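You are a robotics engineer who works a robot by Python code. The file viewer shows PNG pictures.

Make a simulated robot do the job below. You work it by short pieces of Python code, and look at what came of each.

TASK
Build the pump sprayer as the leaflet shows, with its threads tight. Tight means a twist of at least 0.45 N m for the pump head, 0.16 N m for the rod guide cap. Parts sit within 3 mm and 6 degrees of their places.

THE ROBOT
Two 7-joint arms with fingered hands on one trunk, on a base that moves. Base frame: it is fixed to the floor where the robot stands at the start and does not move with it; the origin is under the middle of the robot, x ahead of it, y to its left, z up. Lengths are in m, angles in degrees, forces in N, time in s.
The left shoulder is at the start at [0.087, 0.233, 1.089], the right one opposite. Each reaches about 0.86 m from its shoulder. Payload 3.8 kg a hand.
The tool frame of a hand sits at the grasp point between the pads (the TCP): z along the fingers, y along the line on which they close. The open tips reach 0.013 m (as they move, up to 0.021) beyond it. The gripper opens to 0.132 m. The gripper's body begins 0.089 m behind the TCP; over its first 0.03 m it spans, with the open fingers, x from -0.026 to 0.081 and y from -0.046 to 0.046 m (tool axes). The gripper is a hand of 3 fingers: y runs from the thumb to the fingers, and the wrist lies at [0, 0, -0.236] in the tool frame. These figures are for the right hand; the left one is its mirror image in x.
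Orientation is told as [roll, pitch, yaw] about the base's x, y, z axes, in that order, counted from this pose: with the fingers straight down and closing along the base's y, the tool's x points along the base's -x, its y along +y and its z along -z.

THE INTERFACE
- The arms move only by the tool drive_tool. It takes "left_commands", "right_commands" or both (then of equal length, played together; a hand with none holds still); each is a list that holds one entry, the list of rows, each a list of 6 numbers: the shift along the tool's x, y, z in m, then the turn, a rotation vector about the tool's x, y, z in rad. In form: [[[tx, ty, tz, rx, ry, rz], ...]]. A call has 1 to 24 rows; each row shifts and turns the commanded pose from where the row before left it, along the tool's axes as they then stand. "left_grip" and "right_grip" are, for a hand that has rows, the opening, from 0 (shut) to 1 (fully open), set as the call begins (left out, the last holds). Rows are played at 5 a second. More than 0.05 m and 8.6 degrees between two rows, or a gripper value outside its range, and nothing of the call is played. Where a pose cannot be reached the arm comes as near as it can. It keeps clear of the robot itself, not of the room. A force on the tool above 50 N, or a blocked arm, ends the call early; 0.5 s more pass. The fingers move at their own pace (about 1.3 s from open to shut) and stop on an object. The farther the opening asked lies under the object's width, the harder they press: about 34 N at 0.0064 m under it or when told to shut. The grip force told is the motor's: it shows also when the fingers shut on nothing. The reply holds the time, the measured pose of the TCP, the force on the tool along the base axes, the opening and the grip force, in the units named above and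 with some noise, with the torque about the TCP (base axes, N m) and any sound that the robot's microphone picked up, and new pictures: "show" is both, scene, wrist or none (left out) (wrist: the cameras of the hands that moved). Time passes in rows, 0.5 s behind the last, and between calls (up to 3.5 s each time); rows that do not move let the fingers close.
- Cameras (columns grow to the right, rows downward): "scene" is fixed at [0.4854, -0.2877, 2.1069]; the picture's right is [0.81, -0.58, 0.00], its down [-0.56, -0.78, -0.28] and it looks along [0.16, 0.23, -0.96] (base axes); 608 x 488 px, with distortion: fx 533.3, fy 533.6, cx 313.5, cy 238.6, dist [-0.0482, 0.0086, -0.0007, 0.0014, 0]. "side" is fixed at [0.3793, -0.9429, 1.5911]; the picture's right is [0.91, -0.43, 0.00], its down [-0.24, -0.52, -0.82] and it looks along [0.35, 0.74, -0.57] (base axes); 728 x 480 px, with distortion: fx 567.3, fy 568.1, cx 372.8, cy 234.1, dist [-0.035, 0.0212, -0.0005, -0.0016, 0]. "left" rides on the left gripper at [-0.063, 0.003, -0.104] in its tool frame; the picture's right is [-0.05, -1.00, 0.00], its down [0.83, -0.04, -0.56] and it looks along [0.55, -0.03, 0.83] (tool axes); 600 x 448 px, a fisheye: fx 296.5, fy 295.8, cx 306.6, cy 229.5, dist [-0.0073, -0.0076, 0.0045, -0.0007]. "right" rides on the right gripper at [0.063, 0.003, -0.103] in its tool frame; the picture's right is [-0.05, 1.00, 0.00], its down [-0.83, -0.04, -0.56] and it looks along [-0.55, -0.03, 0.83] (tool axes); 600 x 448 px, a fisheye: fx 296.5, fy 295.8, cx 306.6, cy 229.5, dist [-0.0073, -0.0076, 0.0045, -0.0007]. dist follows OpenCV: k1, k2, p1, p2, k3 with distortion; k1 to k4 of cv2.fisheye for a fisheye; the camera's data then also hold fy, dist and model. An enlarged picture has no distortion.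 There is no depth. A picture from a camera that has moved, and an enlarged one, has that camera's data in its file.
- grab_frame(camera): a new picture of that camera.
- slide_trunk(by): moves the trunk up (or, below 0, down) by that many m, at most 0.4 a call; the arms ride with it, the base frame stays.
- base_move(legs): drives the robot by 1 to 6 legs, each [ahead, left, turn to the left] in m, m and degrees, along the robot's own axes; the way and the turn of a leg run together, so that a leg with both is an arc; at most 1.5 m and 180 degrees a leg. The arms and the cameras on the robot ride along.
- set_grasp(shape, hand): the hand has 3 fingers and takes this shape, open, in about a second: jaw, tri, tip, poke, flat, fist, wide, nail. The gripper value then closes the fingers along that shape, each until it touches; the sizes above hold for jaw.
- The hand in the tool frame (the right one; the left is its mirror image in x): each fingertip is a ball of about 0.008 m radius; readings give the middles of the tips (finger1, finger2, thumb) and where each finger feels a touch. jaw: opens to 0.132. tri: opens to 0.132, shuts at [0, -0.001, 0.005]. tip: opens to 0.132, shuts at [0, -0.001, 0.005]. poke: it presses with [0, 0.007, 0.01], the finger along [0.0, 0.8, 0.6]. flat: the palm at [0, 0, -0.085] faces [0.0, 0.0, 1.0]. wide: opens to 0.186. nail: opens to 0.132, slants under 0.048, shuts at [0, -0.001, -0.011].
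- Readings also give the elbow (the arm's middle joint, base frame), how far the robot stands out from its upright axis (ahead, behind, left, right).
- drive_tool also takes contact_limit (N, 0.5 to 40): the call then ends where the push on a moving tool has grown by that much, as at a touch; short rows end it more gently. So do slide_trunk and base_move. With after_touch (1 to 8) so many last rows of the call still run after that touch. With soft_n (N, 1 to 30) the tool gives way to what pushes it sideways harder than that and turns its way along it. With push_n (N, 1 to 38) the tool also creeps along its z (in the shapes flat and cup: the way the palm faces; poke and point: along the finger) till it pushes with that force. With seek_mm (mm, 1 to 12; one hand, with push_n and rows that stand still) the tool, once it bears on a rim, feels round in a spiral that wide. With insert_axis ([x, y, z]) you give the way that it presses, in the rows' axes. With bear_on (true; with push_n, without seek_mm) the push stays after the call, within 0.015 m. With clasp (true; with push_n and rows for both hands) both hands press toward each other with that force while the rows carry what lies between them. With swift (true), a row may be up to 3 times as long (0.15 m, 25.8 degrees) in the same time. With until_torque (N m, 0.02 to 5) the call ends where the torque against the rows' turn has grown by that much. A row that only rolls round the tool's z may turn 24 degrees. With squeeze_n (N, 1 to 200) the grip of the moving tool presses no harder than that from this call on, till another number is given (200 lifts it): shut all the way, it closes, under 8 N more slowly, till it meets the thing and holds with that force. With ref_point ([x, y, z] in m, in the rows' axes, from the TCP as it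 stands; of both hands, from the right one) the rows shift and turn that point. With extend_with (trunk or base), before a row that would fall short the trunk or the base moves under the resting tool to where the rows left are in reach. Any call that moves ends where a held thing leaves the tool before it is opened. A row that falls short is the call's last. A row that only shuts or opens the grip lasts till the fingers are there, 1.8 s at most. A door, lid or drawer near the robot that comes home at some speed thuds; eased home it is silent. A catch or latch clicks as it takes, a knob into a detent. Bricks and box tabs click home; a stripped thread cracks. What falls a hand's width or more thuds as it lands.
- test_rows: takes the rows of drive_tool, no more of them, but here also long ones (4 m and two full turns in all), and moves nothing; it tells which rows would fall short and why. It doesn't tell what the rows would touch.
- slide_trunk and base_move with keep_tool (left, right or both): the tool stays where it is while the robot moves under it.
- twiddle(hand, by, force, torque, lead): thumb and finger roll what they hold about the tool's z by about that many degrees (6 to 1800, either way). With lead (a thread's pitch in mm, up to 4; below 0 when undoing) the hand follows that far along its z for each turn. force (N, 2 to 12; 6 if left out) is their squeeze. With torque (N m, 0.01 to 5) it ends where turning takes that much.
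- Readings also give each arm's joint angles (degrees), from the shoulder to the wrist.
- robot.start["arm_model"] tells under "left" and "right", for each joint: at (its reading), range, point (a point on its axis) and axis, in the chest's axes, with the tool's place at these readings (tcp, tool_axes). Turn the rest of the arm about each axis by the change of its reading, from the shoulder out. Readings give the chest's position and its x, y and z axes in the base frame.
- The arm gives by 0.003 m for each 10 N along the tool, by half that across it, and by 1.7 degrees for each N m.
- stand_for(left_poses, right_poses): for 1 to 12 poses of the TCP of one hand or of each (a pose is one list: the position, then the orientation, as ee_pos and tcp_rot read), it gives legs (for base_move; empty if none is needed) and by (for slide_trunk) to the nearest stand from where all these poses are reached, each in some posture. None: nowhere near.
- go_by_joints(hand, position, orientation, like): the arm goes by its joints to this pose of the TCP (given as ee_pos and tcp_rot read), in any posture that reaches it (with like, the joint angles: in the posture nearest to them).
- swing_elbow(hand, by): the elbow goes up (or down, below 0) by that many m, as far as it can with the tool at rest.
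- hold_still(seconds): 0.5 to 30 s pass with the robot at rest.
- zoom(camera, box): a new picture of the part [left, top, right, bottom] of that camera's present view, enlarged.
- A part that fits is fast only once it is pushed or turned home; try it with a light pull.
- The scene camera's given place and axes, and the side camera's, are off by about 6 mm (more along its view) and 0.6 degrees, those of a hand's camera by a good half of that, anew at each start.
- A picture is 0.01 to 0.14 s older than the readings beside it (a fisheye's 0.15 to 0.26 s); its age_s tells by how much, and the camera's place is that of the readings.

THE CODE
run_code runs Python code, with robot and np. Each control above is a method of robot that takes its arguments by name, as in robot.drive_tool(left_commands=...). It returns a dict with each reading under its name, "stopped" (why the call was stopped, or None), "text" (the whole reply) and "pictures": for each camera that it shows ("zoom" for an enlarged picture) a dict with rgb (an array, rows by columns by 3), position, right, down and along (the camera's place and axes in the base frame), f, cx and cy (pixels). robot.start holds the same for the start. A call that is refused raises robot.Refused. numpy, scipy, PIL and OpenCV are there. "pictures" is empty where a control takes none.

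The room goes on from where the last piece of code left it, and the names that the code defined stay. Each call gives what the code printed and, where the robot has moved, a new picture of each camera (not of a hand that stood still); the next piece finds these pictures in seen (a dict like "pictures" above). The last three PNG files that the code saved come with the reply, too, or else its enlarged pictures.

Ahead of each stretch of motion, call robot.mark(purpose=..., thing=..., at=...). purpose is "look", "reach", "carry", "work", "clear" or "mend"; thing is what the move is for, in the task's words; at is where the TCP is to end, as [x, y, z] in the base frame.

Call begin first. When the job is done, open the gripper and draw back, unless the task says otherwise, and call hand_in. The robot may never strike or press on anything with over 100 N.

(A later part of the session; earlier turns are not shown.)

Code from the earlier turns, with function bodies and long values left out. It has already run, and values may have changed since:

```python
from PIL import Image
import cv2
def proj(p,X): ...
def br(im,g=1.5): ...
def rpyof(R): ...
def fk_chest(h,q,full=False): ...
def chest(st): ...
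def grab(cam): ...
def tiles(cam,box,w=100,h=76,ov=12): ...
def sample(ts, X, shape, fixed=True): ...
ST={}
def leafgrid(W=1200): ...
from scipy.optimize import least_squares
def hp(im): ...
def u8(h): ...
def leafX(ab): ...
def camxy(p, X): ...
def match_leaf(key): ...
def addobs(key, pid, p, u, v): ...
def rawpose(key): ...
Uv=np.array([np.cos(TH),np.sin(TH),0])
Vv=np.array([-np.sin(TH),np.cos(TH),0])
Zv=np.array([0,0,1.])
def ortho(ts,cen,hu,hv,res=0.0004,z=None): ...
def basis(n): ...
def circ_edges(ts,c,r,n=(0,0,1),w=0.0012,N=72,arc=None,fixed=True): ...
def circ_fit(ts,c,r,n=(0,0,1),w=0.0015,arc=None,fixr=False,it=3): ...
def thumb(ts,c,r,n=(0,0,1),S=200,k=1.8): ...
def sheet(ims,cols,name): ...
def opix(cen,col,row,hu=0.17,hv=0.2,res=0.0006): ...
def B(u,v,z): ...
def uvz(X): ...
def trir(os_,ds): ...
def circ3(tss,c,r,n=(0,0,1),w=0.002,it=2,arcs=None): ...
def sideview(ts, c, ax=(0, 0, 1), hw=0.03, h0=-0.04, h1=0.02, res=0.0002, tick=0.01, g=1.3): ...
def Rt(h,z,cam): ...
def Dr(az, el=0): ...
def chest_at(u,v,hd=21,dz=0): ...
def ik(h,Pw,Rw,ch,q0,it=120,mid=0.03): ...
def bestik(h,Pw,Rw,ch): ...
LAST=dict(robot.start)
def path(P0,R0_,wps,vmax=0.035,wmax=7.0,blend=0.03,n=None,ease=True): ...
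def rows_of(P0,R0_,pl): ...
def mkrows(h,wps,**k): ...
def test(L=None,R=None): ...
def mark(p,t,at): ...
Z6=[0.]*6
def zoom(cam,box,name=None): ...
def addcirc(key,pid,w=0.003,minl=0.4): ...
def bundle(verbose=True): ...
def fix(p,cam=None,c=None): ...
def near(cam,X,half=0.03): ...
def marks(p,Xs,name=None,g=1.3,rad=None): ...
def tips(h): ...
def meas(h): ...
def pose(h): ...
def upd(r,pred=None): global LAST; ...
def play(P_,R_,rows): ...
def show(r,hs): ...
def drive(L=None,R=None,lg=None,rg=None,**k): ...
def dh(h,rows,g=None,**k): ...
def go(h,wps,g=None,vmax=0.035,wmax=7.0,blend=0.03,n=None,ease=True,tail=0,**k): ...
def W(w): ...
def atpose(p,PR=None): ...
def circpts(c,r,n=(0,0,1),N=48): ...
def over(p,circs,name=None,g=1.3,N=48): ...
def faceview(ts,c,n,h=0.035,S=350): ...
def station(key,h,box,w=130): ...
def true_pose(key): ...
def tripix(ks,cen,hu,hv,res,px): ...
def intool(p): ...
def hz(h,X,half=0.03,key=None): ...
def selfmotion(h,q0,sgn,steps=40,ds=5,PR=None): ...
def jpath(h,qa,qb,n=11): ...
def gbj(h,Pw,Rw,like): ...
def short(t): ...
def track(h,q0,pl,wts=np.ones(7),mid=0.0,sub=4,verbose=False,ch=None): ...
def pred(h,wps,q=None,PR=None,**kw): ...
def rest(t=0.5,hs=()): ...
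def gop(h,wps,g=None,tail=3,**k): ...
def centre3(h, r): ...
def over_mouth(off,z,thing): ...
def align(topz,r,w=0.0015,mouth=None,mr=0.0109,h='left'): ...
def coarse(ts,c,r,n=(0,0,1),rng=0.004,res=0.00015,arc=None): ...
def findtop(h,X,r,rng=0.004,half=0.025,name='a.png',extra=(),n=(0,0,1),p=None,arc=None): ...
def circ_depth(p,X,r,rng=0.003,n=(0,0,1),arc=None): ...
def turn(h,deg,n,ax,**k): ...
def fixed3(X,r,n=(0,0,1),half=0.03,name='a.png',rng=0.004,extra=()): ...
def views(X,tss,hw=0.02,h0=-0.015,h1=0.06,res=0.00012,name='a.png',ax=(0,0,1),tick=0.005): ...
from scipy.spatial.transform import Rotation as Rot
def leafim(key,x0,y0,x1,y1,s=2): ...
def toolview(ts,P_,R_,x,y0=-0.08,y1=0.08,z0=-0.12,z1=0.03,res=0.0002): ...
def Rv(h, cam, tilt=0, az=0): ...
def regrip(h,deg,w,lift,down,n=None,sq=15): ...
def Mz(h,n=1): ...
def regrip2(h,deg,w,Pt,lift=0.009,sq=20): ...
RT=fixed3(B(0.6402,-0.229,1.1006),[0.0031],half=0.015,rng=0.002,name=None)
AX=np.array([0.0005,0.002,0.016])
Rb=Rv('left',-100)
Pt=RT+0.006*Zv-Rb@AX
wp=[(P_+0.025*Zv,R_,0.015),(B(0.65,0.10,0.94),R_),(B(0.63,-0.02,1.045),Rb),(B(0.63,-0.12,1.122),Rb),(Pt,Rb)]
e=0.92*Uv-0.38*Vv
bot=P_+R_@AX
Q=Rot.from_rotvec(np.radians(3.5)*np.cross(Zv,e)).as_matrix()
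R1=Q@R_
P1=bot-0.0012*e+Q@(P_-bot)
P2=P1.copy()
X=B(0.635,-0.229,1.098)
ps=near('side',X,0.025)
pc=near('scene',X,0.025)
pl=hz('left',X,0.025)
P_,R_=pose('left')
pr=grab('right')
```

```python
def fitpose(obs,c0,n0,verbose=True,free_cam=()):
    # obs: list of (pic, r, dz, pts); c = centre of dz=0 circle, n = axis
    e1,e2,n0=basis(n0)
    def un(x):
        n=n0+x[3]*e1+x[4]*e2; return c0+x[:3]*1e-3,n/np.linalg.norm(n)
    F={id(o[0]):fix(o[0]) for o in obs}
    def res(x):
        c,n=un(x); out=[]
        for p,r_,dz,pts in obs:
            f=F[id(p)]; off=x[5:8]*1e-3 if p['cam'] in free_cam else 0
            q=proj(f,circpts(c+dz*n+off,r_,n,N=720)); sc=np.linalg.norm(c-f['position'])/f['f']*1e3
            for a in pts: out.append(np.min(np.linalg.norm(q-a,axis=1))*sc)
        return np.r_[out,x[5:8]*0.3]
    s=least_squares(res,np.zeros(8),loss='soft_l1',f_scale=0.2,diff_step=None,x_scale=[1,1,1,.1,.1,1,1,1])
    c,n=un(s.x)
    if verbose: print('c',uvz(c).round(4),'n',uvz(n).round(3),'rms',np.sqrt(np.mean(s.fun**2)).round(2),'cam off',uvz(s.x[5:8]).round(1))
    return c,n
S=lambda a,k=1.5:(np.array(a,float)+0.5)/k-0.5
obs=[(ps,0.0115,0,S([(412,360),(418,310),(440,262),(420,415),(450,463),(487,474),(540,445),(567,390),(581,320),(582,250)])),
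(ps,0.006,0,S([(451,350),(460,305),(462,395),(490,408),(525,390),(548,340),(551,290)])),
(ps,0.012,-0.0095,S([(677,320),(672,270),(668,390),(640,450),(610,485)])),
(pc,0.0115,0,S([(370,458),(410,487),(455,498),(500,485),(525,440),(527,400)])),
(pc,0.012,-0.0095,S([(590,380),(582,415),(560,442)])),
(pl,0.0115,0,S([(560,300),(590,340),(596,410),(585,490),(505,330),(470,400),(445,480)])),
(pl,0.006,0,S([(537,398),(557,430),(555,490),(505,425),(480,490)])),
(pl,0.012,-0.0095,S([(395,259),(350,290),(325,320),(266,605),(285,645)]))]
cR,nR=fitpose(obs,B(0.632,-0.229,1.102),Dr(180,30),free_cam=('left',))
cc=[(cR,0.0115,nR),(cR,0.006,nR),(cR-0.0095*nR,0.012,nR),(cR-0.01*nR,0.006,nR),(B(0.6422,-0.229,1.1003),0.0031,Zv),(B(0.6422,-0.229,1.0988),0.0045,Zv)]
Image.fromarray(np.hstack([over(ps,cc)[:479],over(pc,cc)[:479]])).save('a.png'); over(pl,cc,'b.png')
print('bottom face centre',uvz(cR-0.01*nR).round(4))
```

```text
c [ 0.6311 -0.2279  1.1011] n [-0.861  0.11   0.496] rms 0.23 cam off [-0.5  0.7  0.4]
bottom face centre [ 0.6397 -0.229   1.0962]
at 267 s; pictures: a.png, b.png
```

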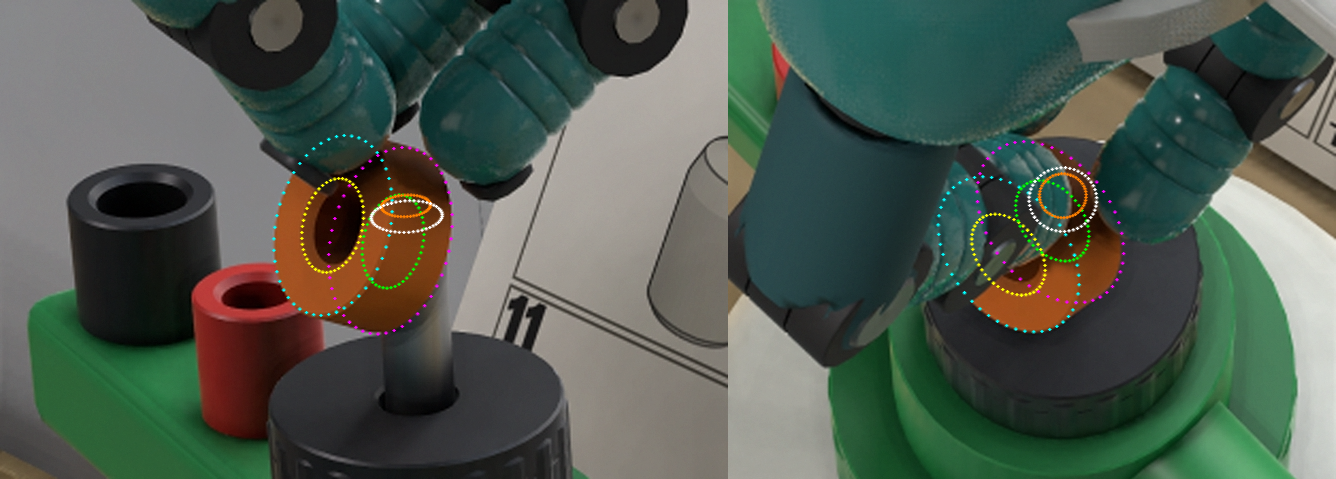

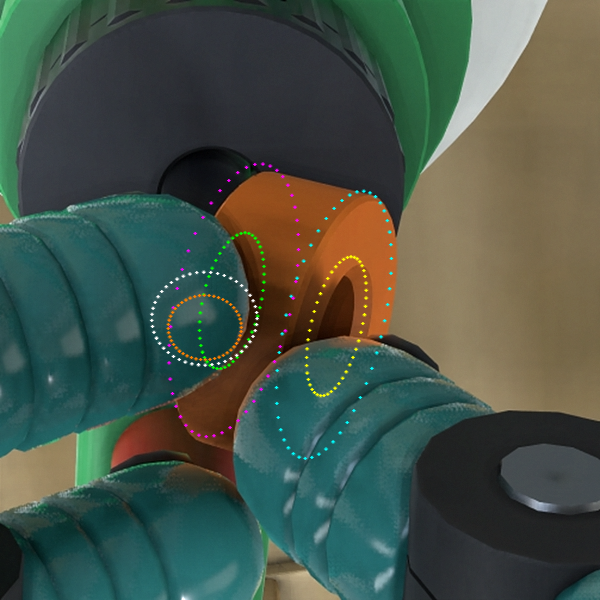

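```python
M=cR-0.005*nR
azr=np.degrees(np.arctan2(-uvz(nR)[1],-uvz(nR)[0])); print('az',azr,uvz(M))
P_,R_=pose('right')
def longrows(h,wps,PR=None):
    P0,R0_=PR or pose(h); return rows_of(P0,R0_,[(w[0],w[1]) for w in wps])
for pit in (0,10,20,28):
    Ra=Rt('right',Dr(azr,-pit),Zv); Pa=M-0.005*Ra[:,2]
    wp=[(P_-0.09*R_[:,2],R_),(B(0.57,-0.33,1.0),Rt('right',Dr(50,-15),Zv)),(B(0.575,-0.27,1.085),Rt('right',Dr(15,-pit),Zv)),(Pa-0.04*Ra[:,2],Ra),(Pa,Ra)]
    print('pitch',pit); pred('right',wp)
    print(robot.test_rows(right_commands=[longrows('right',wp)])['text'])
```

```text
az -7.249372804940204 [ 0.6354 -0.2284  1.0987]
pitch 0
    [ 52.  65. -37. 120. 136. -17.  18.] 0.0 [ 0.39 -0.71  0.93]
    [ 33.  75. -17. 129. 137. -19.  22.] 0.0 [ 0.31 -0.76  0.96]
    [ -7. 112.  30. 137. 131.   0.  60.] 0.053 [ 0.3  -0.76  1.17]
    [-22. 121.  40. 139. 139.  27.  52.] 0.0824 [ 0.34 -0.73  1.19]
    [-48. 142.  61. 135. 147.  69.  40.] 0.1241 [ 0.44 -0.66  1.18]
    [-37. 135.  50. 136. 146.  69.  43.] 0.1719 [ 0.4  -0.68  1.2 ]
    [-62. 138.  84. 137. 159.  75.  22.] 0.1286 [ 0.43 -0.68  1.15]
right hand would fall short: row 2, 3, 4, 5 (row 2: joint 4 at its end (1 is at the shoulder); short by 0.035 m and 10.0 degrees; another posture of the arm reaches the last pose; with extend_with the robot looks for a place from which the rows are in reach)
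right fingertips at the last pose, as now bent (base frame): [[0.691, -0.047, 1.111], [0.691, -0.047, 1.087], [0.658, 0.079, 1.099]]
pitch 10
    [ 52.  65. -37. 120. 136. -17.  18.] 0.0 [ 0.39 -0.71  0.93]
    [ 33.  76. -17. 130. 137. -17.  23.] 0.0 [ 0.31 -0.76  0.97]
    [  6. 103.  16. 142.  93.  -2.  92.] 0.0256 [ 0.28 -0.77  1.12]
    [-44. 111.  67. 133. 104.   5.  86.] 0.0954 [ 0.3  -0.76  1.16]
    [-34. 110.  62. 129. 100.   4.  89.] 0.154 [ 0.3  -0.76  1.16]
    [-27. 111.  61. 130.  59. -18. 136.] 0.197 [ 0.3  -0.76  1.17]
    [-24. 115.  61. 127.  68. -20. 133.] 0.1798 [ 0.32 -0.74  1.18]
right hand would fall short: row 2, 3, 4, 5 (row 2: joint 4 at its end (1 is at the shoulder); short by 0.035 m and 10.0 degrees; another posture of the arm reaches the last pose; with extend_with the robot looks for a place from which the rows are in reach)
right fingertips at the last pose, as now bent (base frame): [[0.693, -0.047, 1.111], [0.689, -0.048, 1.087], [0.658, 0.079, 1.099]]
pitch 20
    [ 52.  65. -37. 120. 136. -17.  18.] 0.0 [ 0.39 -0.71  0.93]
    [ 33.  76. -17. 130. 137. -17.  23.] 0.0 [ 0.31 -0.76  0.97]
    [  1. 106.  18. 142.  97.   2.  88.] 0.0251 [ 0.29 -0.77  1.14]
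    [ 54. 112. -24. 137.  41.  -6. 162.] 0.1202 [ 0.29 -0.76  1.17]
    [-30. 126.  84. 130.  74. -45. 148.] 0.1071 [ 0.36 -0.71  1.21]
    [-20. 135.  80. 128.  71. -58. 167.] 0.109 [ 0.38 -0.67  1.25]
    [-18. 138.  79. 124.  75. -60. 161.] 0.1108 [ 0.38 -0.66  1.26]
right hand would fall short: row 2, 3, 4, 5 (row 2: joint 4 at its end (1 is at the shoulder); short by 0.035 m and 10.0 degrees; another posture of the arm reaches the last pose; with extend_with the robot looks for a place from which the rows are in reach)
right fingertips at the last pose, as now bent (base frame): [[0.695, -0.046, 1.11], [0.687, -0.048, 1.088], [0.658, 0.079, 1.099]]
pitch 28
    [ 52.  65. -37. 120. 136. -17.  18.] 0.0 [ 0.39 -0.71  0.93]
    [ 33.  77. -18. 131. 137. -16.  23.] 0.0 [ 0.31 -0.76  0.97]
    [-16.  81.  43. 138. 112. -19.  65.] 0.1372 [ 0.19 -0.78  1.04]
    [-53. 133. 108. 139.  61. -58. 163.] 0.0552 [ 0.4  -0.69  1.19]
    [-38. 132. 107. 134.  79. -71. 159.] 0.0765 [ 0.39 -0.69  1.22]
    [ -9. 132.  76. 126.  89. -66. 156.] 0.137 [ 0.35 -0.68  1.26]
    [-26. 133.  91. 122.  85. -69. 152.] 0.1373 [ 0.38 -0.68  1.24]
right hand would fall short: row 2, 3, 4, 5 (row 2: joint 4 at its end (1 is at the shoulder); short by 0.035 m and 10.0 degrees; another posture of the arm reaches the last pose; with extend_with the robot looks for a place from which the rows are in reach)
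right fingertips at the last pose, as now bent (base frame): [[0.696, -0.046, 1.109], [0.685, -0.048, 1.088], [0.658, 0.079, 1.1]]
at 267 s; pictures: scene, side
```

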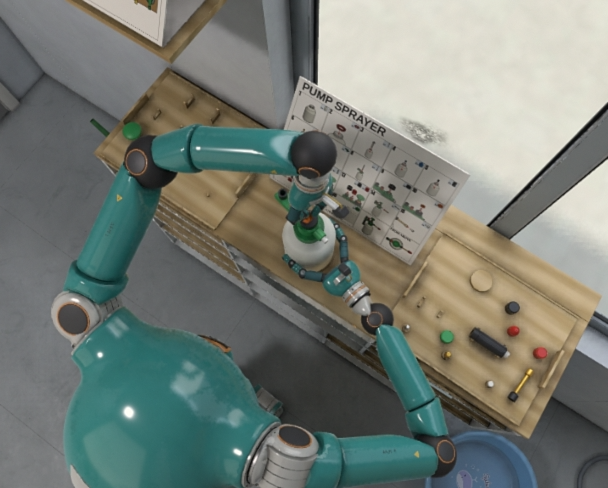

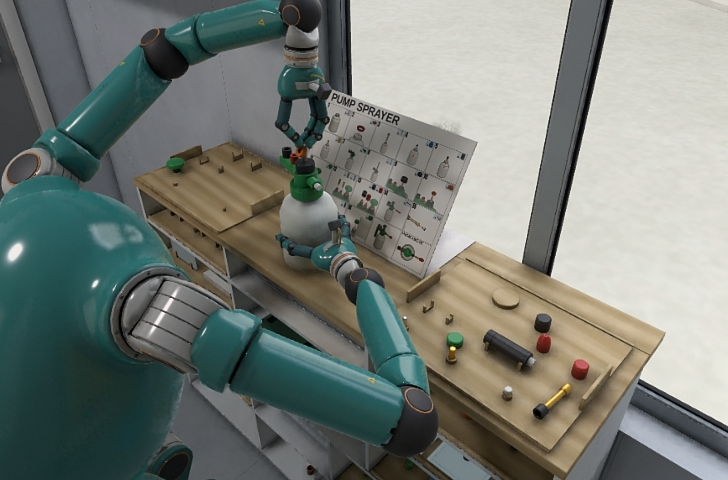

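```python
mark('mend','orange ring',B(0.648,-0.229,1.116))
def ringfit(c0,n0,name='a.png',show_=True):
    X=c0-0.005*n0
    ps=near('side',X,0.025); pc=near('scene',X,0.025); pl=hz('left',X,0.025)
    Image.fromarray(np.hstack([cv2.resize(br(ps['rgb'],1.5)[:,100:628],None,fx=1.25,fy=1.25,interpolation=cv2.INTER_CUBIC)[:598],br(pl['rgb'],1.5)[:598],cv2.resize(br(pc['rgb'],1.5)[:,104:504],None,fx=1.25,fy=1.25,interpolation=cv2.INTER_CUBIC)[:598]])).save(name)
    return ps,pc,pl
eR=Dr(azr)
P_,R_=pose('left')
d=R_.T@(0.0007*eR)
r=dh('left',[[*map(float,d),0,0,0]]*3+[Z6]*2)
print(LAST['left_fingertips'])
ps,pc,pl=ringfit(cR,nR)
```

```text
left t 268.1 uvz [ 0.6419 -0.2283  1.119 ] rot [-3.4, 0.6, -78.8] F [0.5 0.4 2.9] M [ 0.02 -0.01  0.04] w 0.005 g 5.3 q [146.8, 37.3, -79.6, 67.6, -58.6, 107.6, -122.7]
  | left_mean force: [-0.72, -0.37, 2.06]
  | left_touch: [-, -, [-0.0001, -0.0013, 0.0075]]
  | right_mean force: [0.25, 0.0, 0.0]
  | right_touch: [[0.0118, 0.0588, 0.0033], [-0.0122, 0.0596, 0.0036], [0.0001, -0.06, 0.0026]]
[[-0.0118, 0.0073, 0.0029], [0.0121, 0.0058, 0.0029], [-0.0006, -0.0054, 0.0015]]
at 268 s; pictures: scene, side, a.png
```

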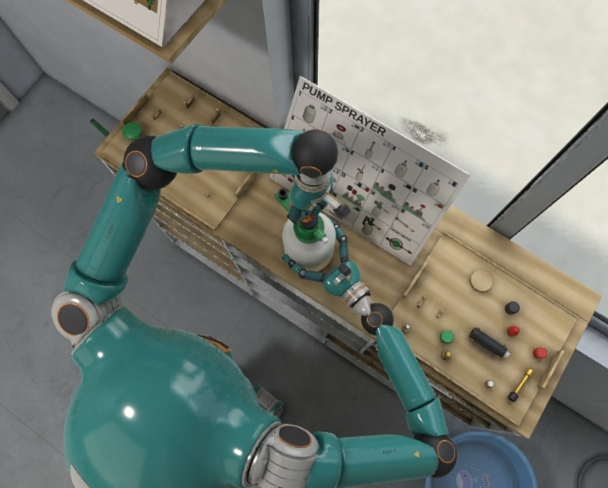

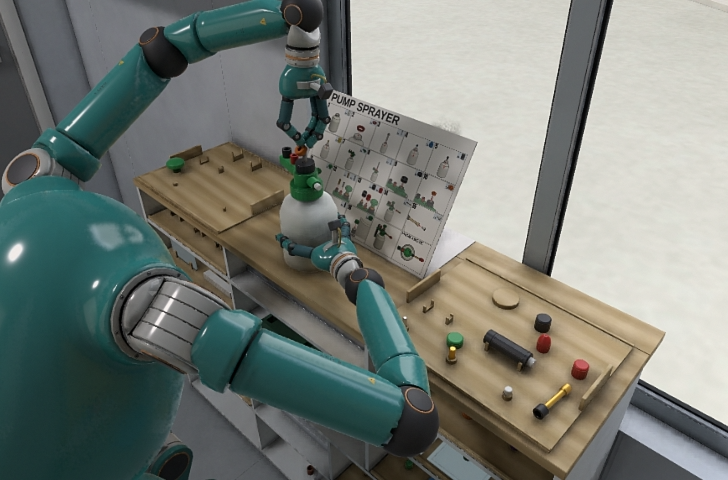

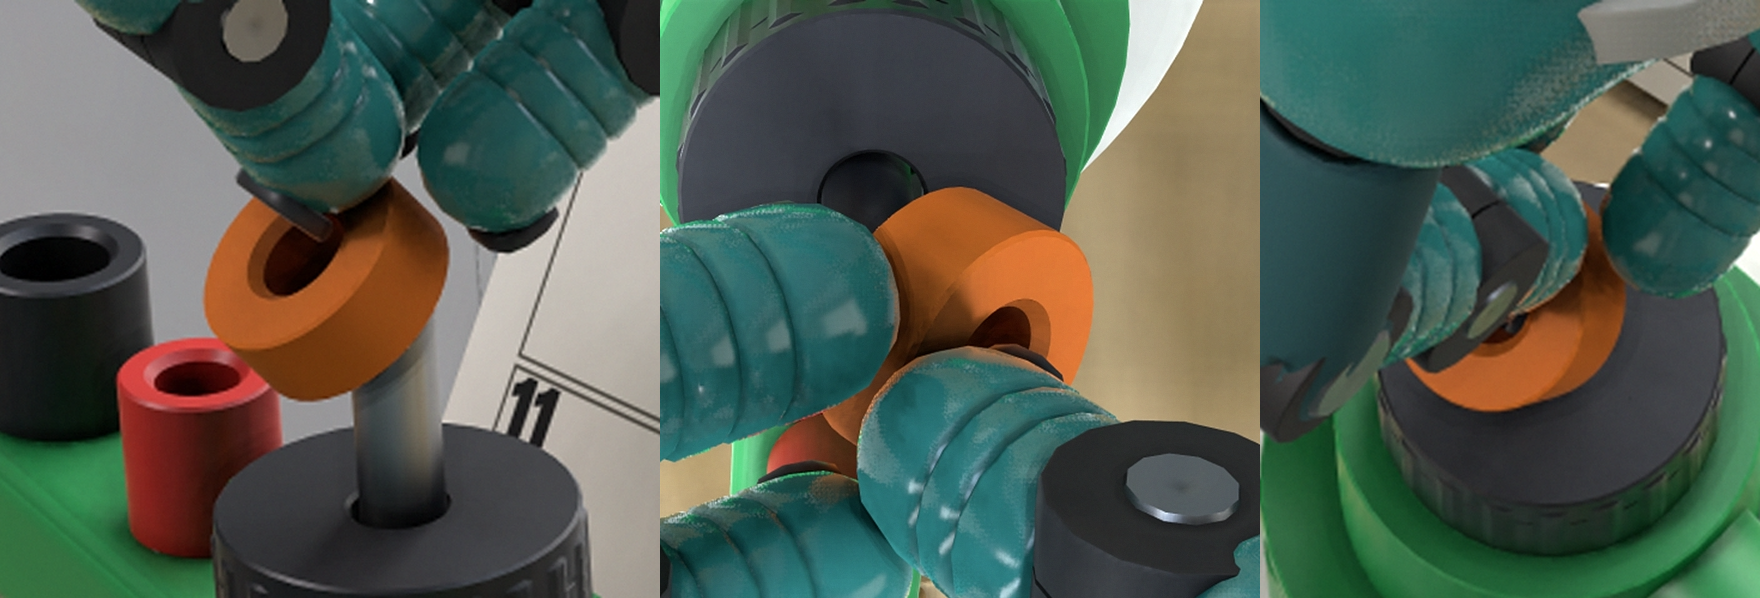

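```python
def cs(a): a=np.array(a,float); return np.c_[(a[:,0]+0.5)/1.25-0.5+100,(a[:,1]+0.5)/1.25-0.5]
def cl(a): a=np.array(a,float); return a-[660,0]
def cc_(a): a=np.array(a,float); return np.c_[(a[:,0]-1260+0.5)/1.25-0.5+104,(a[:,1]+0.5)/1.25-0.5]
obs=[(ps,0.0115,0,cs([(205,298),(215,255),(245,208),(215,333),(250,349),(300,338),(345,298),(378,245),(389,200)])),
(ps,0.006,0,cs([(248,270),(262,235),(258,293),(280,296),(315,280),(345,245)])),
(ps,0.012,-0.0095,cs([(270,390),(310,401),(360,385),(410,345),(440,290),(448,255)])),
(pc,0.0115,0,cc_([(1410,365),(1440,397),(1490,410),(1540,397),(1575,365),(1597,310)])),
(pc,0.012,-0.0095,cc_([(1625,300),(1615,340),(1590,372)])),
(pl,0.0115,0,cl([(1045,229),(1080,245),(1094,295),(1085,355),(1000,247),(960,280),(925,340)])),
(pl,0.006,0,cl([(1025,299),(1050,325),(1045,355),(990,313),(968,343)])),
(pl,0.012,-0.0095,cl([(950,186),(905,205),(877,232),(822,412),(840,437)]))]
cR,nR=fitpose(obs,B(0.632,-0.229,1.104),Dr(175,48),free_cam=('left',))
print('tilt',np.degrees(np.arccos(nR[2])),'bottom',uvz(cR-0.01*nR).round(4))
P_,R_=pose('left')
for t in LAST['left_fingertips']: print(t,uvz(P_+R_@np.array(t)).round(4))
print('touch',uvz(P_+R_@np.array([-0.0001,-0.0013,0.0075])).round(4))
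views(B(0.6412,-0.229,1.1003),[[ps],[pl],[pc]],hw=0.025,h0=-0.035,h1=0.025,res=0.0001)
```

```text
c [ 0.6321 -0.2275  1.1051] n [-0.637  0.125  0.761] rms 0.36 cam off [-0.   0.2  0.6]
tilt 40.46562493459093 bottom [ 0.6384 -0.2288  1.0975]
[-0.0118, 0.0073, 0.0029] [ 0.6469 -0.2411  1.1156]
[0.0121, 0.0058, 0.0029] [ 0.6495 -0.2173  1.1159]
[-0.0006, -0.0054, 0.0015] [ 0.6364 -0.2279  1.1178]
touch [ 0.6402 -0.228   1.1116]
side right is [ 0.78 -0.62  0.  ] centre col 250.0
left right is [ 1.   -0.05 -0.  ] centre col 750.0
scene right is [ 0.58 -0.81  0.  ] centre col 1250.0
at 268 s; pictures: a.png
```

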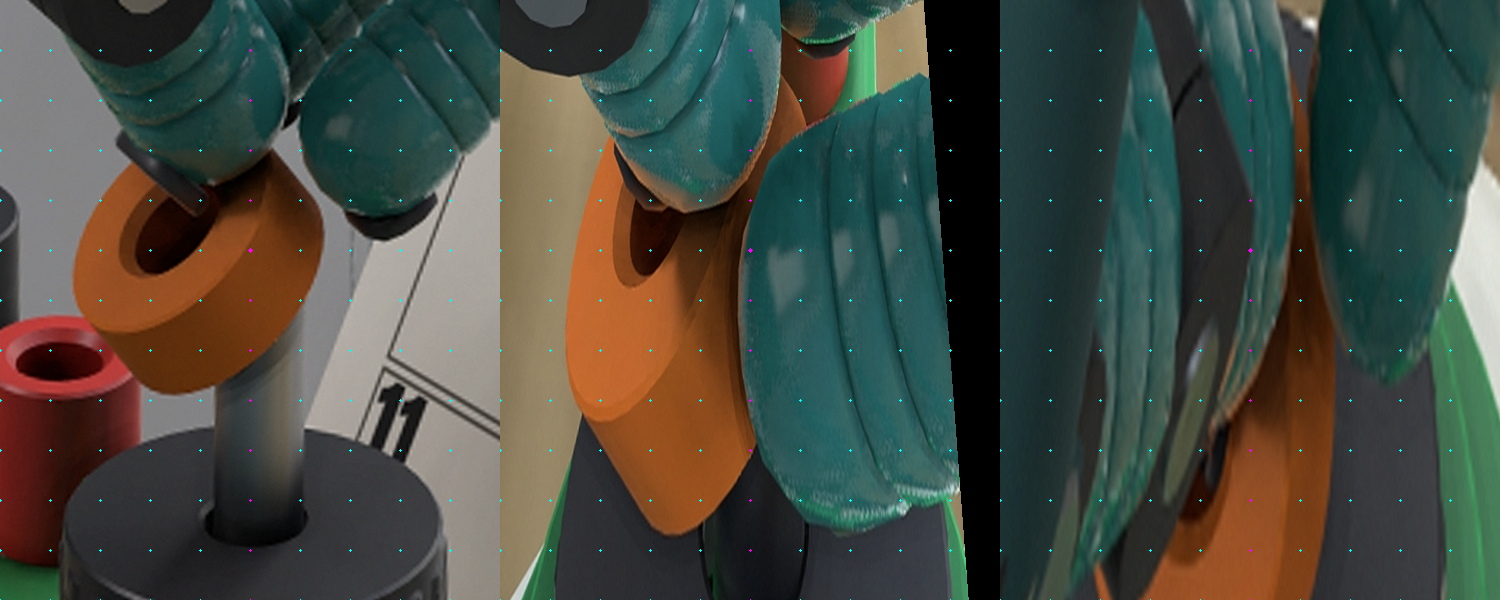

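```python
P_,R_=pose('left')
d=R_.T@(0.0005*Dr(-10)-0.0001*Zv)
r=dh('left',[[*map(float,d),0,0,0]]*3+[Z6]*2)
print(LAST['left_fingertips'])
ps,pc,pl=ringfit(cR,nR)
```

```text
left t 269.2 uvz [ 0.6435 -0.2288  1.1192] rot [-3.4, 0.6, -78.8] F [-0.8  0.2  3.3] M [ 0.03  0.02 -0.02] w 0.0051 g 4.9 q [146.8, 37.2, -79.6, 67.4, -58.7, 107.7, -122.9]
  | left_mean force: [-1.07, 0.01, 2.81]
  | left_touch: [-, -, [0.0001, -0.0035, 0.0091]]
  | right_mean force: [0.82, -0.14, -0.3]
  | right_touch: [[0.0111, 0.0596, 0.0032], [-0.012, 0.0588, 0.0041], [-0.0004, -0.0598, 0.002]]
[[-0.0118, 0.0073, 0.0029], [0.0121, 0.0058, 0.0029], [-0.0006, -0.0054, 0.0015]]
at 269 s; pictures: scene, side, a.png
```

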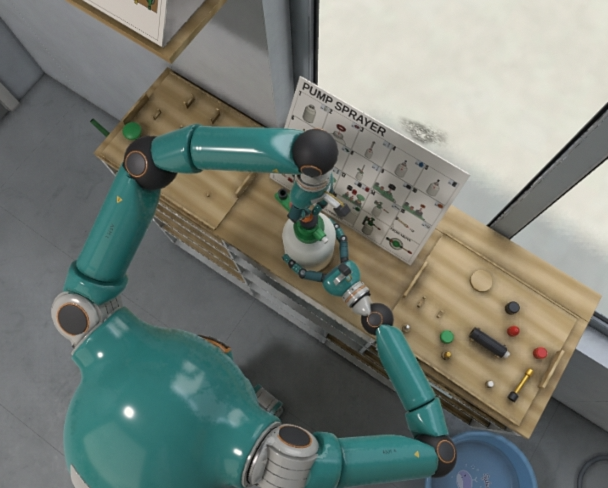

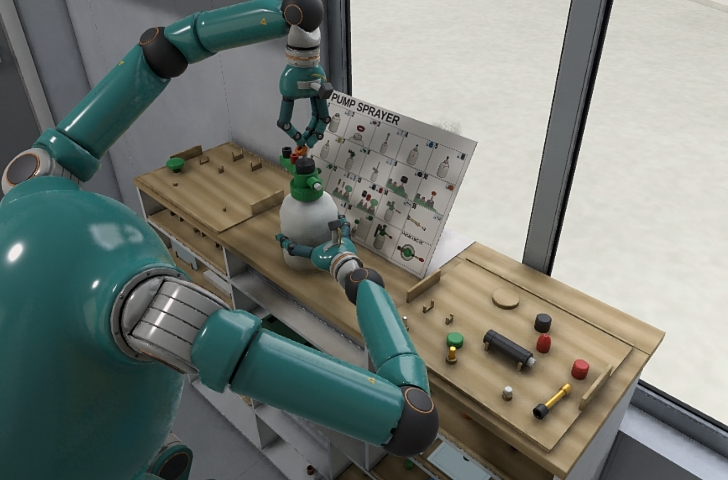

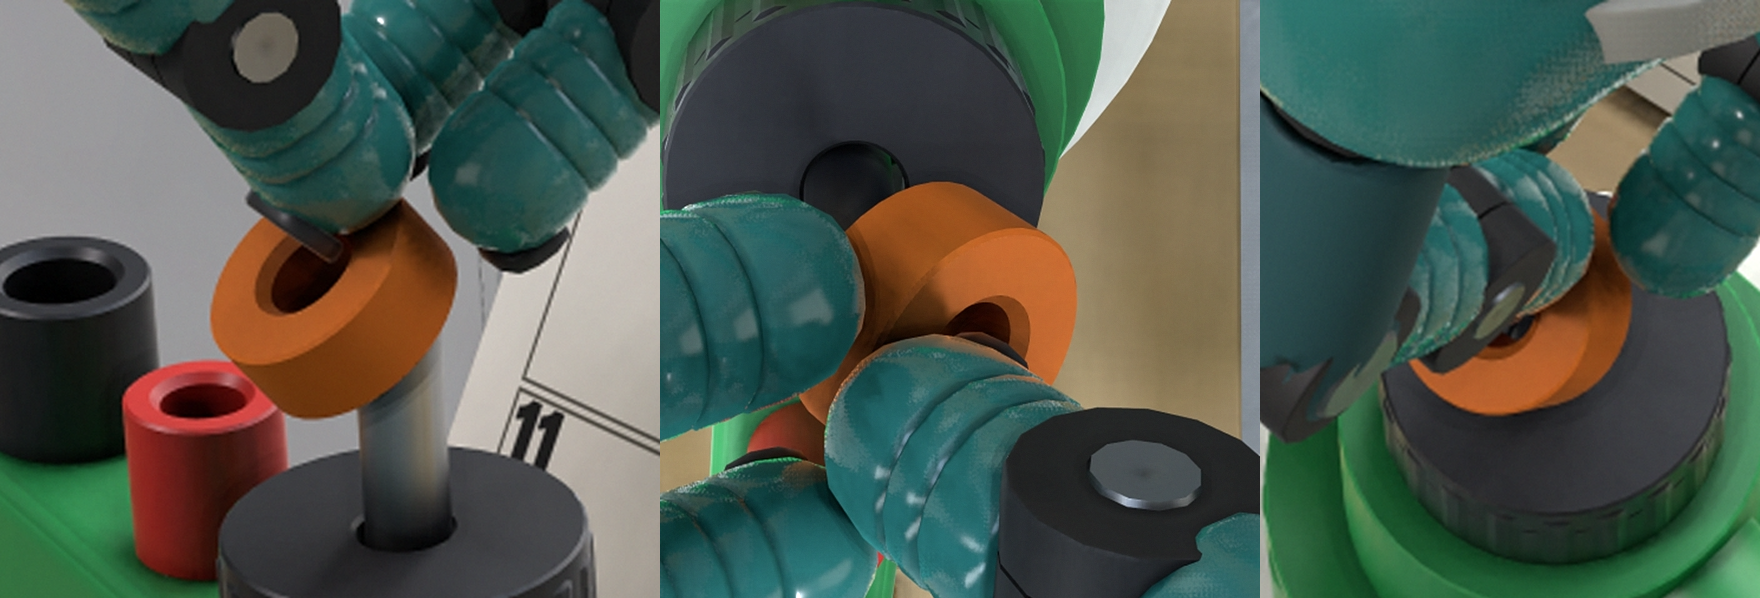

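```python
obs=[(ps,0.0115,0,cs([(211,318),(222,275),(250,230),(222,353),(255,365),(305,355),(350,318),(385,262),(400,215)])),
(ps,0.006,0,cs([(255,288),(268,255),(265,310),(288,313),(322,298),(352,262)])),
(ps,0.012,-0.0095,cs([(275,405),(312,418),(365,402),(415,365),(448,310),(457,272)])),
(pc,0.0115,0,cc_([(1415,370),(1445,402),(1495,414),(1545,400),(1582,368),(1602,315)])),
(pc,0.012,-0.0095,cc_([(1630,305),(1620,345),(1596,377)])),
(pl,0.0115,0,cl([(1020,228),(1060,245),(1077,295),(1068,355),(975,245),(935,280),(900,335)])),
(pl,0.006,0,cl([(1000,296),(1030,322),(1026,355),(965,308),(942,335)])),
(pl,0.012,-0.0095,cl([(940,182),(890,198),(850,230),(803,390),(820,425)]))]
cR,nR=fitpose(obs,cR,nR,free_cam=('left',))
print('tilt',np.degrees(np.arccos(nR[2])),'bottom',uvz(cR-0.01*nR).round(4))
P_,R_=pose('left')
for t in LAST['left_fingertips']: print(t,uvz(P_+R_@np.array(t)).round(4))
print('touch',uvz(P_+R_@np.array([0.0001,-0.0035,0.0091])).round(4))
views(B(0.6412,-0.229,1.1003),[[ps],[pl],[pc]],hw=0.025,h0=-0.035,h1=0.025,res=0.0001)
```

```text
c [ 0.6327 -0.2275  1.1056] n [-0.595  0.121  0.795] rms 0.32 cam off [-0.2  0.2  0.5]
tilt 37.39182381543959 bottom [ 0.6386 -0.2287  1.0976]
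[-0.0118, 0.0073, 0.0029] [ 0.6485 -0.2417  1.1157]
[0.0121, 0.0058, 0.0029] [ 0.6511 -0.2178  1.116 ]
[-0.0006, -0.0054, 0.0015] [ 0.638  -0.2285  1.118 ]
touch [ 0.6395 -0.228   1.1103]
side right is [ 0.78 -0.62  0.  ] centre col 250.0
left right is [ 1.   -0.03 -0.  ] centre col 750.0
scene right is [ 0.58 -0.81  0.  ] centre col 1250.0
at 269 s; pictures: a.png
```

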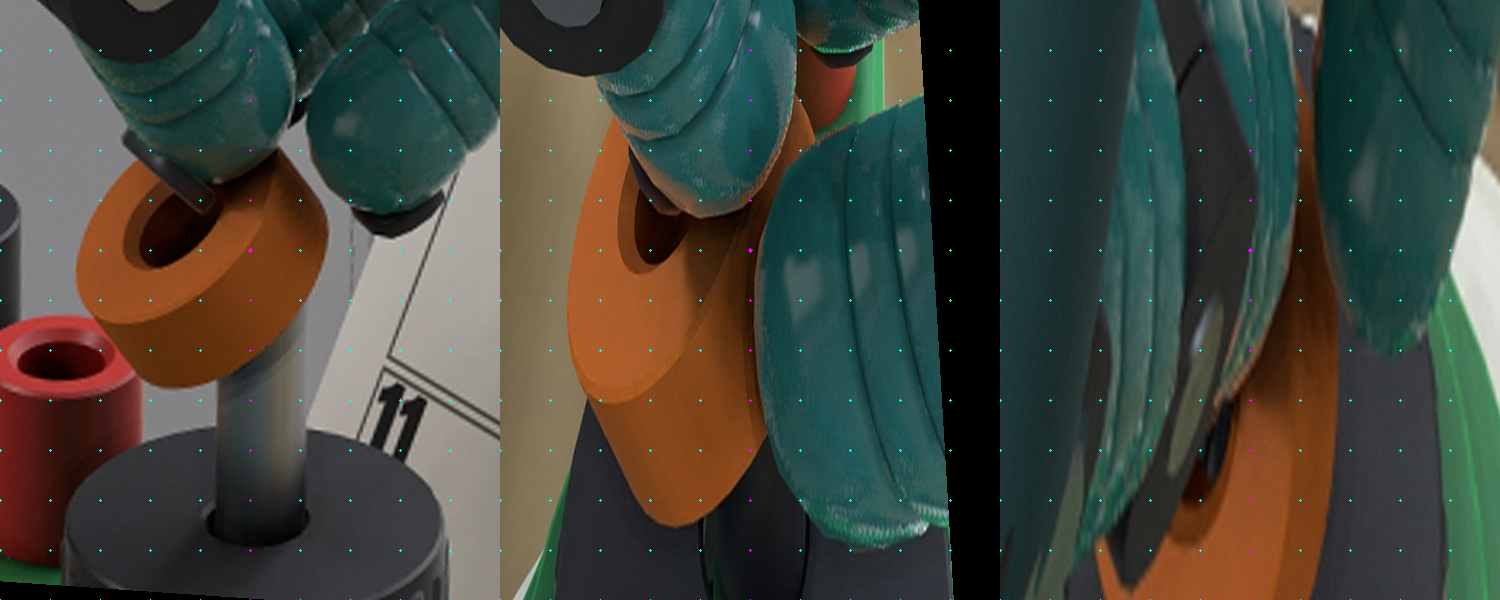

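```python
P_,R_=pose('left')
d=R_.T@(0.00065*Dr(-10))
r=dh('left',[[*map(float,d),0,0,0]]*3+[Z6]*2)
print(LAST['left_fingertips'])
ps,pc,pl=ringfit(cR,nR)
views(B(0.6412,-0.229,1.1003),[[ps],[pl],[pc]],hw=0.025,h0=-0.035,h1=0.025,res=0.0001,name='b.png')
```

```text
left t 270.3 uvz [ 0.6448 -0.2287  1.1191] rot [-3.4, 0.6, -78.8] F [-1.7  0.   3.6] M [ 0.03  0.02 -0.01] w 0.0051 g 5.0 q [146.7, 37.1, -79.6, 67.0, -58.8, 107.8, -123.1]
  | left_mean force: [-1.81, -0.04, 3.0]
  | left_touch: [-, -, [0.0005, -0.0037, 0.0086]]
  | right_mean force: [1.72, 0.11, 0.08]
  | right_touch: [[0.0111, 0.0592, 0.0027], [-0.0117, 0.0599, 0.0037], [0.0001, -0.0593, 0.0015]]
[[-0.0118, 0.0073, 0.0029], [0.0121, 0.0058, 0.0029], [-0.0006, -0.0054, 0.0015]]
side right is [ 0.78 -0.62  0.  ] centre col 250.0
left right is [ 1.   -0.01 -0.  ] centre col 750.0
scene right is [ 0.58 -0.81  0.  ] centre col 1250.0
at 270 s; pictures: scene, side, a.png, b.png
```

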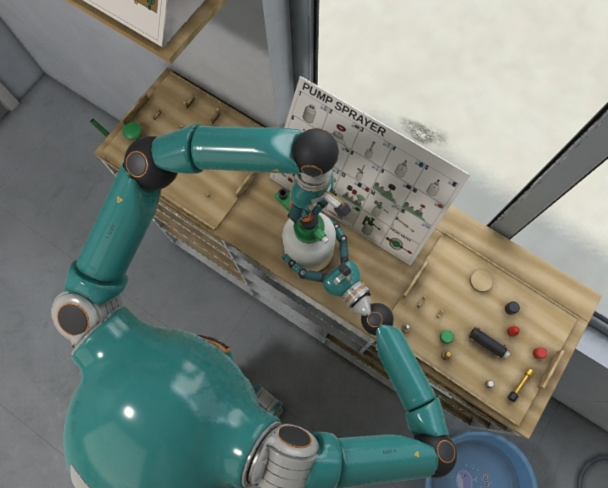

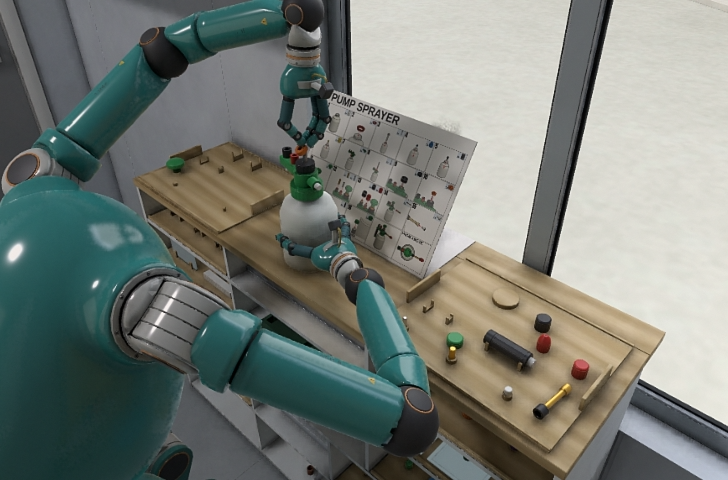

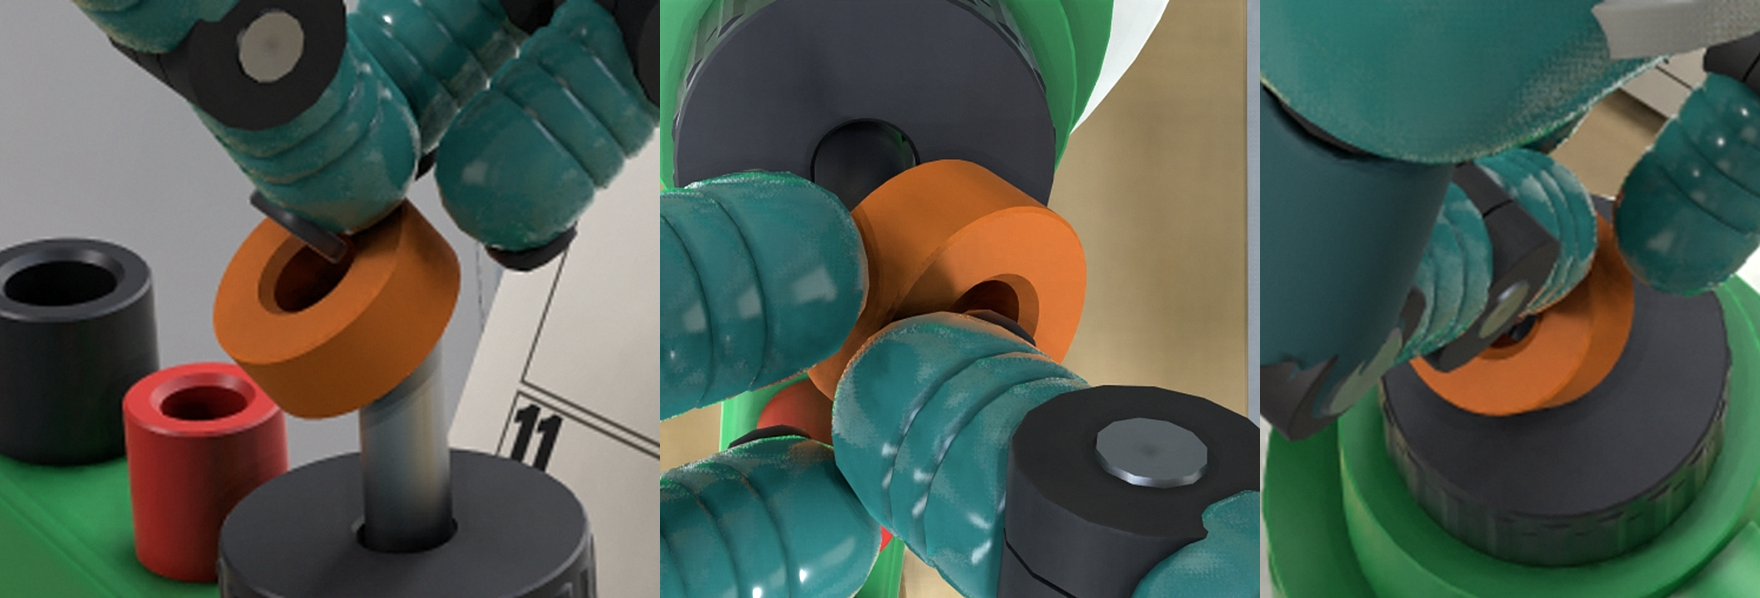

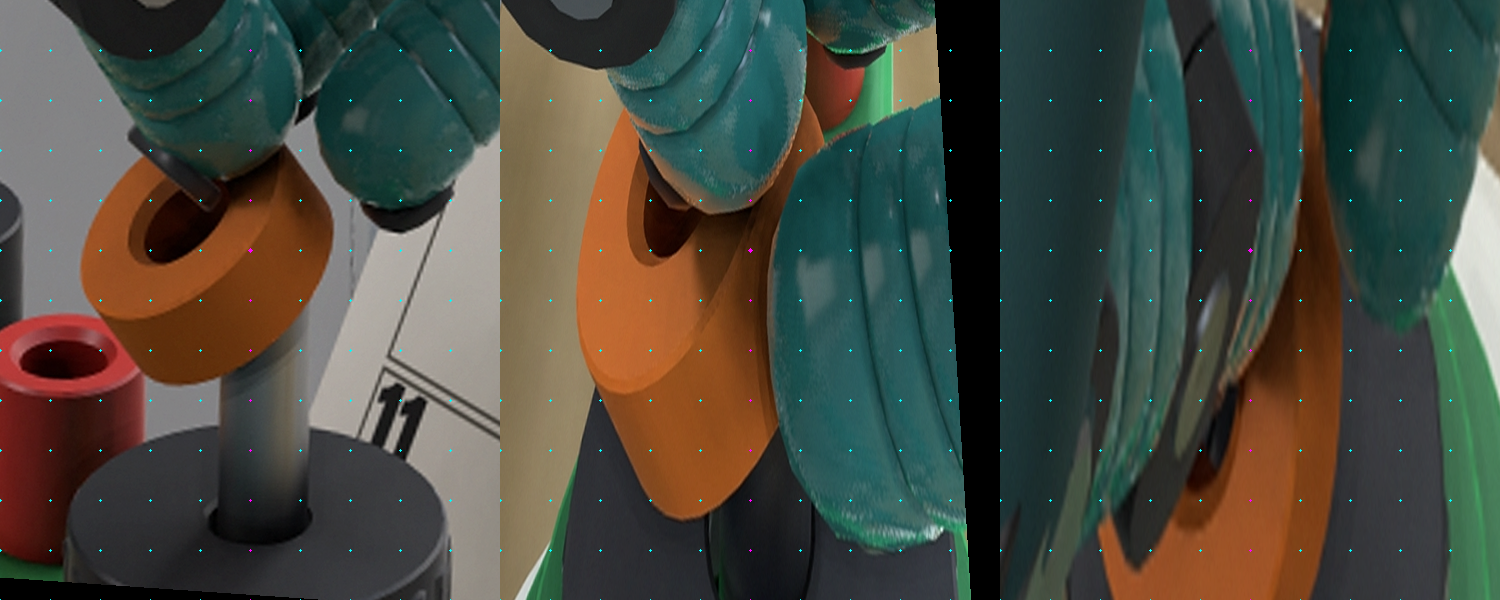

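```python
rh,ch_=4.85,1.2
ph=np.radians(np.arange(0,181,2))
prof=[(rh,h) for h in np.linspace(ch_,9,14)]+[(rh+ch_*t,ch_*(1-t)) for t in np.linspace(0,1,6)]+[(r_,0) for r_ in np.linspace(rh+ch_,12,14)]
PR_=np.array([[r_*np.cos(a),r_*np.sin(a),h] for r_,h in prof for a in ph])
def zmin(th,u):
    t=np.radians(th); x=u+PR_[:,0]*np.cos(t)-PR_[:,2]*np.sin(t); z=PR_[:,0]*np.sin(t)+PR_[:,2]*np.cos(t); r_=np.hypot(x,PR_[:,1])
    top=np.where(r_<=3.1,0,np.where(r_<=4.5,-(r_-3.1),-99)); k=np.argmax(top-z)
    return (top-z)[k],PR_[k],x[k]
for th in (60,50,45,40,35,30,25,20,10,0):
    print(th,' '.join('%5.1f:%5.1f(r%4.1f,l%3.1f)'%(u,zmin(th,u)[0],zmin(th,u)[1][0],zmin(th,u)[1][1]) for u in(-5,-4,-3.5,-3,-2.5,-2,-1.5,-1,-0.5,0)))
```

```text
60  -5.0: -4.9(r 5.5,l1.8)  -4.0: -4.6(r 4.9,l2.2)  -3.5: -4.4(r 4.7,l2.5)  -3.0: -4.2(r 4.2,l2.4)  -2.5: -4.1(r 4.0,l2.7)  -2.0: -4.0(r 3.9,l2.9)  -1.5: -3.9(r 3.7,l3.1)  -1.0:  4.6(r-7.0,l0.0)  -0.5:  5.5(r-7.9,l0.0)   0.0:  6.3(r-8.8,l0.0)
50  -5.0: -4.2(r 5.4,l2.7)  -4.0: -4.0(r 4.6,l2.7)  -3.5: -3.9(r 4.3,l2.7)  -3.0: -3.8(r 4.4,l3.0)  -2.5: -3.7(r 3.8,l3.0)  -2.0: -3.7(r 3.7,l3.1)  -1.5: -3.6(r 3.7,l3.1)  -1.0: -3.7(r 2.0,l4.4)  -0.5:  3.3(r-6.0,l0.0)   0.0:  4.0(r-7.0,l0.0)
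45  -5.0: -3.8(r 5.3,l2.8)  -4.0: -3.7(r 4.7,l3.0)  -3.5: -3.6(r 4.4,l3.0)  -3.0: -3.6(r 4.1,l3.0)  -2.5: -3.6(r 3.8,l3.0)  -2.0: -3.5(r 3.7,l3.1)  -1.5: -3.5(r 3.7,l3.1)  -1.0: -3.6(r 3.8,l3.0)  -0.5: -3.5(r 1.8,l4.5)   0.0:  3.1(r-6.0,l0.0)
40  -5.0: -3.4(r 5.3,l2.8)  -4.0: -3.4(r 4.9,l3.1)  -3.5: -3.4(r 4.9,l3.1)  -3.0: -3.4(r 4.6,l3.1)  -2.5: -3.3(r 4.0,l3.1)  -2.0: -3.3(r 3.7,l3.1)  -1.5: -3.4(r 3.8,l3.0)  -1.0: -3.4(r 3.9,l2.9)  -0.5: -3.5(r 1.8,l4.5)   0.0:  0.8(r-4.8,l0.0)
35  -5.0: -3.0(r 5.2,l3.0)  -4.0: -3.0(r 5.2,l3.0)  -3.5: -3.0(r 4.9,l3.1)  -3.0: -3.1(r 5.0,l2.9)  -2.5: -3.1(r 4.4,l3.0)  -2.0: -3.2(r 4.1,l3.0)  -1.5: -3.2(r 3.8,l3.0)  -1.0: -3.3(r 4.0,l2.7)  -0.5: -3.5(r 2.0,l4.4)   0.0: -3.6(r 2.1,l4.4)
30  -5.0: -2.6(r 5.2,l3.0)  -4.0: -2.6(r 5.2,l3.0)  -3.5: -2.7(r 5.3,l2.8)  -3.0: -2.8(r 5.5,l2.5)  -2.5: -2.9(r 4.8,l2.8)  -2.0: -2.9(r 4.2,l2.8)  -1.5: -3.0(r 3.9,l2.9)  -1.0: -3.2(r 4.3,l2.3)  -0.5: -3.4(r 2.0,l4.4)   0.0: -3.6(r 2.3,l4.3)
25  -5.0: -2.2(r 5.2,l3.0)  -4.0: -2.2(r 5.2,l3.0)  -3.5: -2.3(r 5.4,l2.7)  -3.0: -2.4(r 5.6,l2.3)  -2.5: -2.5(r 6.0,l1.1)  -2.0: -2.7(r 4.8,l2.3)  -1.5: -2.8(r 4.1,l2.6)  -1.0: -3.0(r 4.6,l1.7)  -0.5: -3.3(r 2.0,l4.4)   0.0: -3.6(r 2.6,l4.1)
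20  -5.0: -1.8(r 5.2,l3.0)  -4.0: -1.8(r 5.3,l2.8)  -3.5: -1.9(r 5.4,l2.7)  -3.0: -2.0(r 5.8,l1.9)  -2.5: -2.1(r 5.6,l1.6)  -2.0: -2.3(r 5.5,l0.6)  -1.5: -2.6(r 4.9,l1.4)  -1.0: -2.8(r 4.8,l0.0)  -0.5: -3.2(r 2.1,l4.4)   0.0: -3.6(r 3.1,l3.7)
10  -5.0: -0.9(r 5.2,l3.0)  -4.0: -0.9(r 5.3,l2.8)  -3.5: -1.0(r 5.6,l2.3)  -3.0: -1.0(r 5.9,l1.3)  -2.5: -1.3(r 5.8,l0.0)  -2.0: -1.7(r 5.3,l0.0)  -1.5: -2.0(r 4.8,l0.7)  -1.0: -2.5(r 4.8,l0.0)  -0.5: -3.0(r 4.8,l0.0)   0.0: -4.0(r 4.5,l1.8)
0  -5.0:  0.0(r 6.0,l0.0)  -4.0:  0.0(r 6.0,l0.0)  -3.5:  0.0(r 6.0,l0.0)  -3.0:  0.0(r 6.0,l0.0)  -2.5: -0.4(r 5.8,l0.0)  -2.0: -0.9(r 5.6,l0.0)  -1.5: -1.4(r 5.6,l0.0)  -1.0: -1.9(r 4.8,l0.0)  -0.5: -2.4(r 4.8,l0.0)   0.0:-99.0(r 6.0,l0.0)
at 270 s; pictures: none, as the robot has not moved
```

```python
old=views(B(0.6412,-0.229,1.1003),[[ps],[pl]],hw=0.025,h0=-0.035,h1=0.02,res=0.0001,name='b.png')
r=rest(4,['left'])
print(LAST['left_fingertips'])
ps,pc,pl=ringfit(cR,nR)
new=views(B(0.6412,-0.229,1.1003),[[ps],[pl]],hw=0.025,h0=-0.035,h1=0.02,res=0.0001,name='b.png')
Image.fromarray(np.hstack([old[0],new[0],new[1]])).save('b.png')
```

```text
side right is [ 0.78 -0.62  0.  ] centre col 250.0
left right is [ 1.   -0.01 -0.  ] centre col 750.0
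left t 274.3 uvz [ 0.6446 -0.2287  1.119 ] rot [-3.4, 0.6, -78.8] F [-2.2  0.9  3.5] M [-0.01  0.03  0.  ] w 0.0051 g 4.9 q [146.7, 37.0, -79.6, 67.0, -58.8, 107.8, -123.1]
  | left_mean force: [-1.56, -0.09, 3.17]
  | left_touch: [-, -, [0.0, -0.0036, 0.0094]]
  | right_mean force: [1.4, 0.05, -0.07]
  | right_touch: [[0.0104, 0.0601, 0.0029], [-0.0121, 0.0598, 0.0046], [0.0009, -0.0602, 0.0018]]
[[-0.0118, 0.0073, 0.0029], [0.0121, 0.0058, 0.0029], [-0.0006, -0.0054, 0.0015]]
side right is [ 0.78 -0.62  0.  ] centre col 250.0
left right is [ 1.   -0.01 -0.  ] centre col 750.0
at 274 s; pictures: scene, side, a.png, b.png
```

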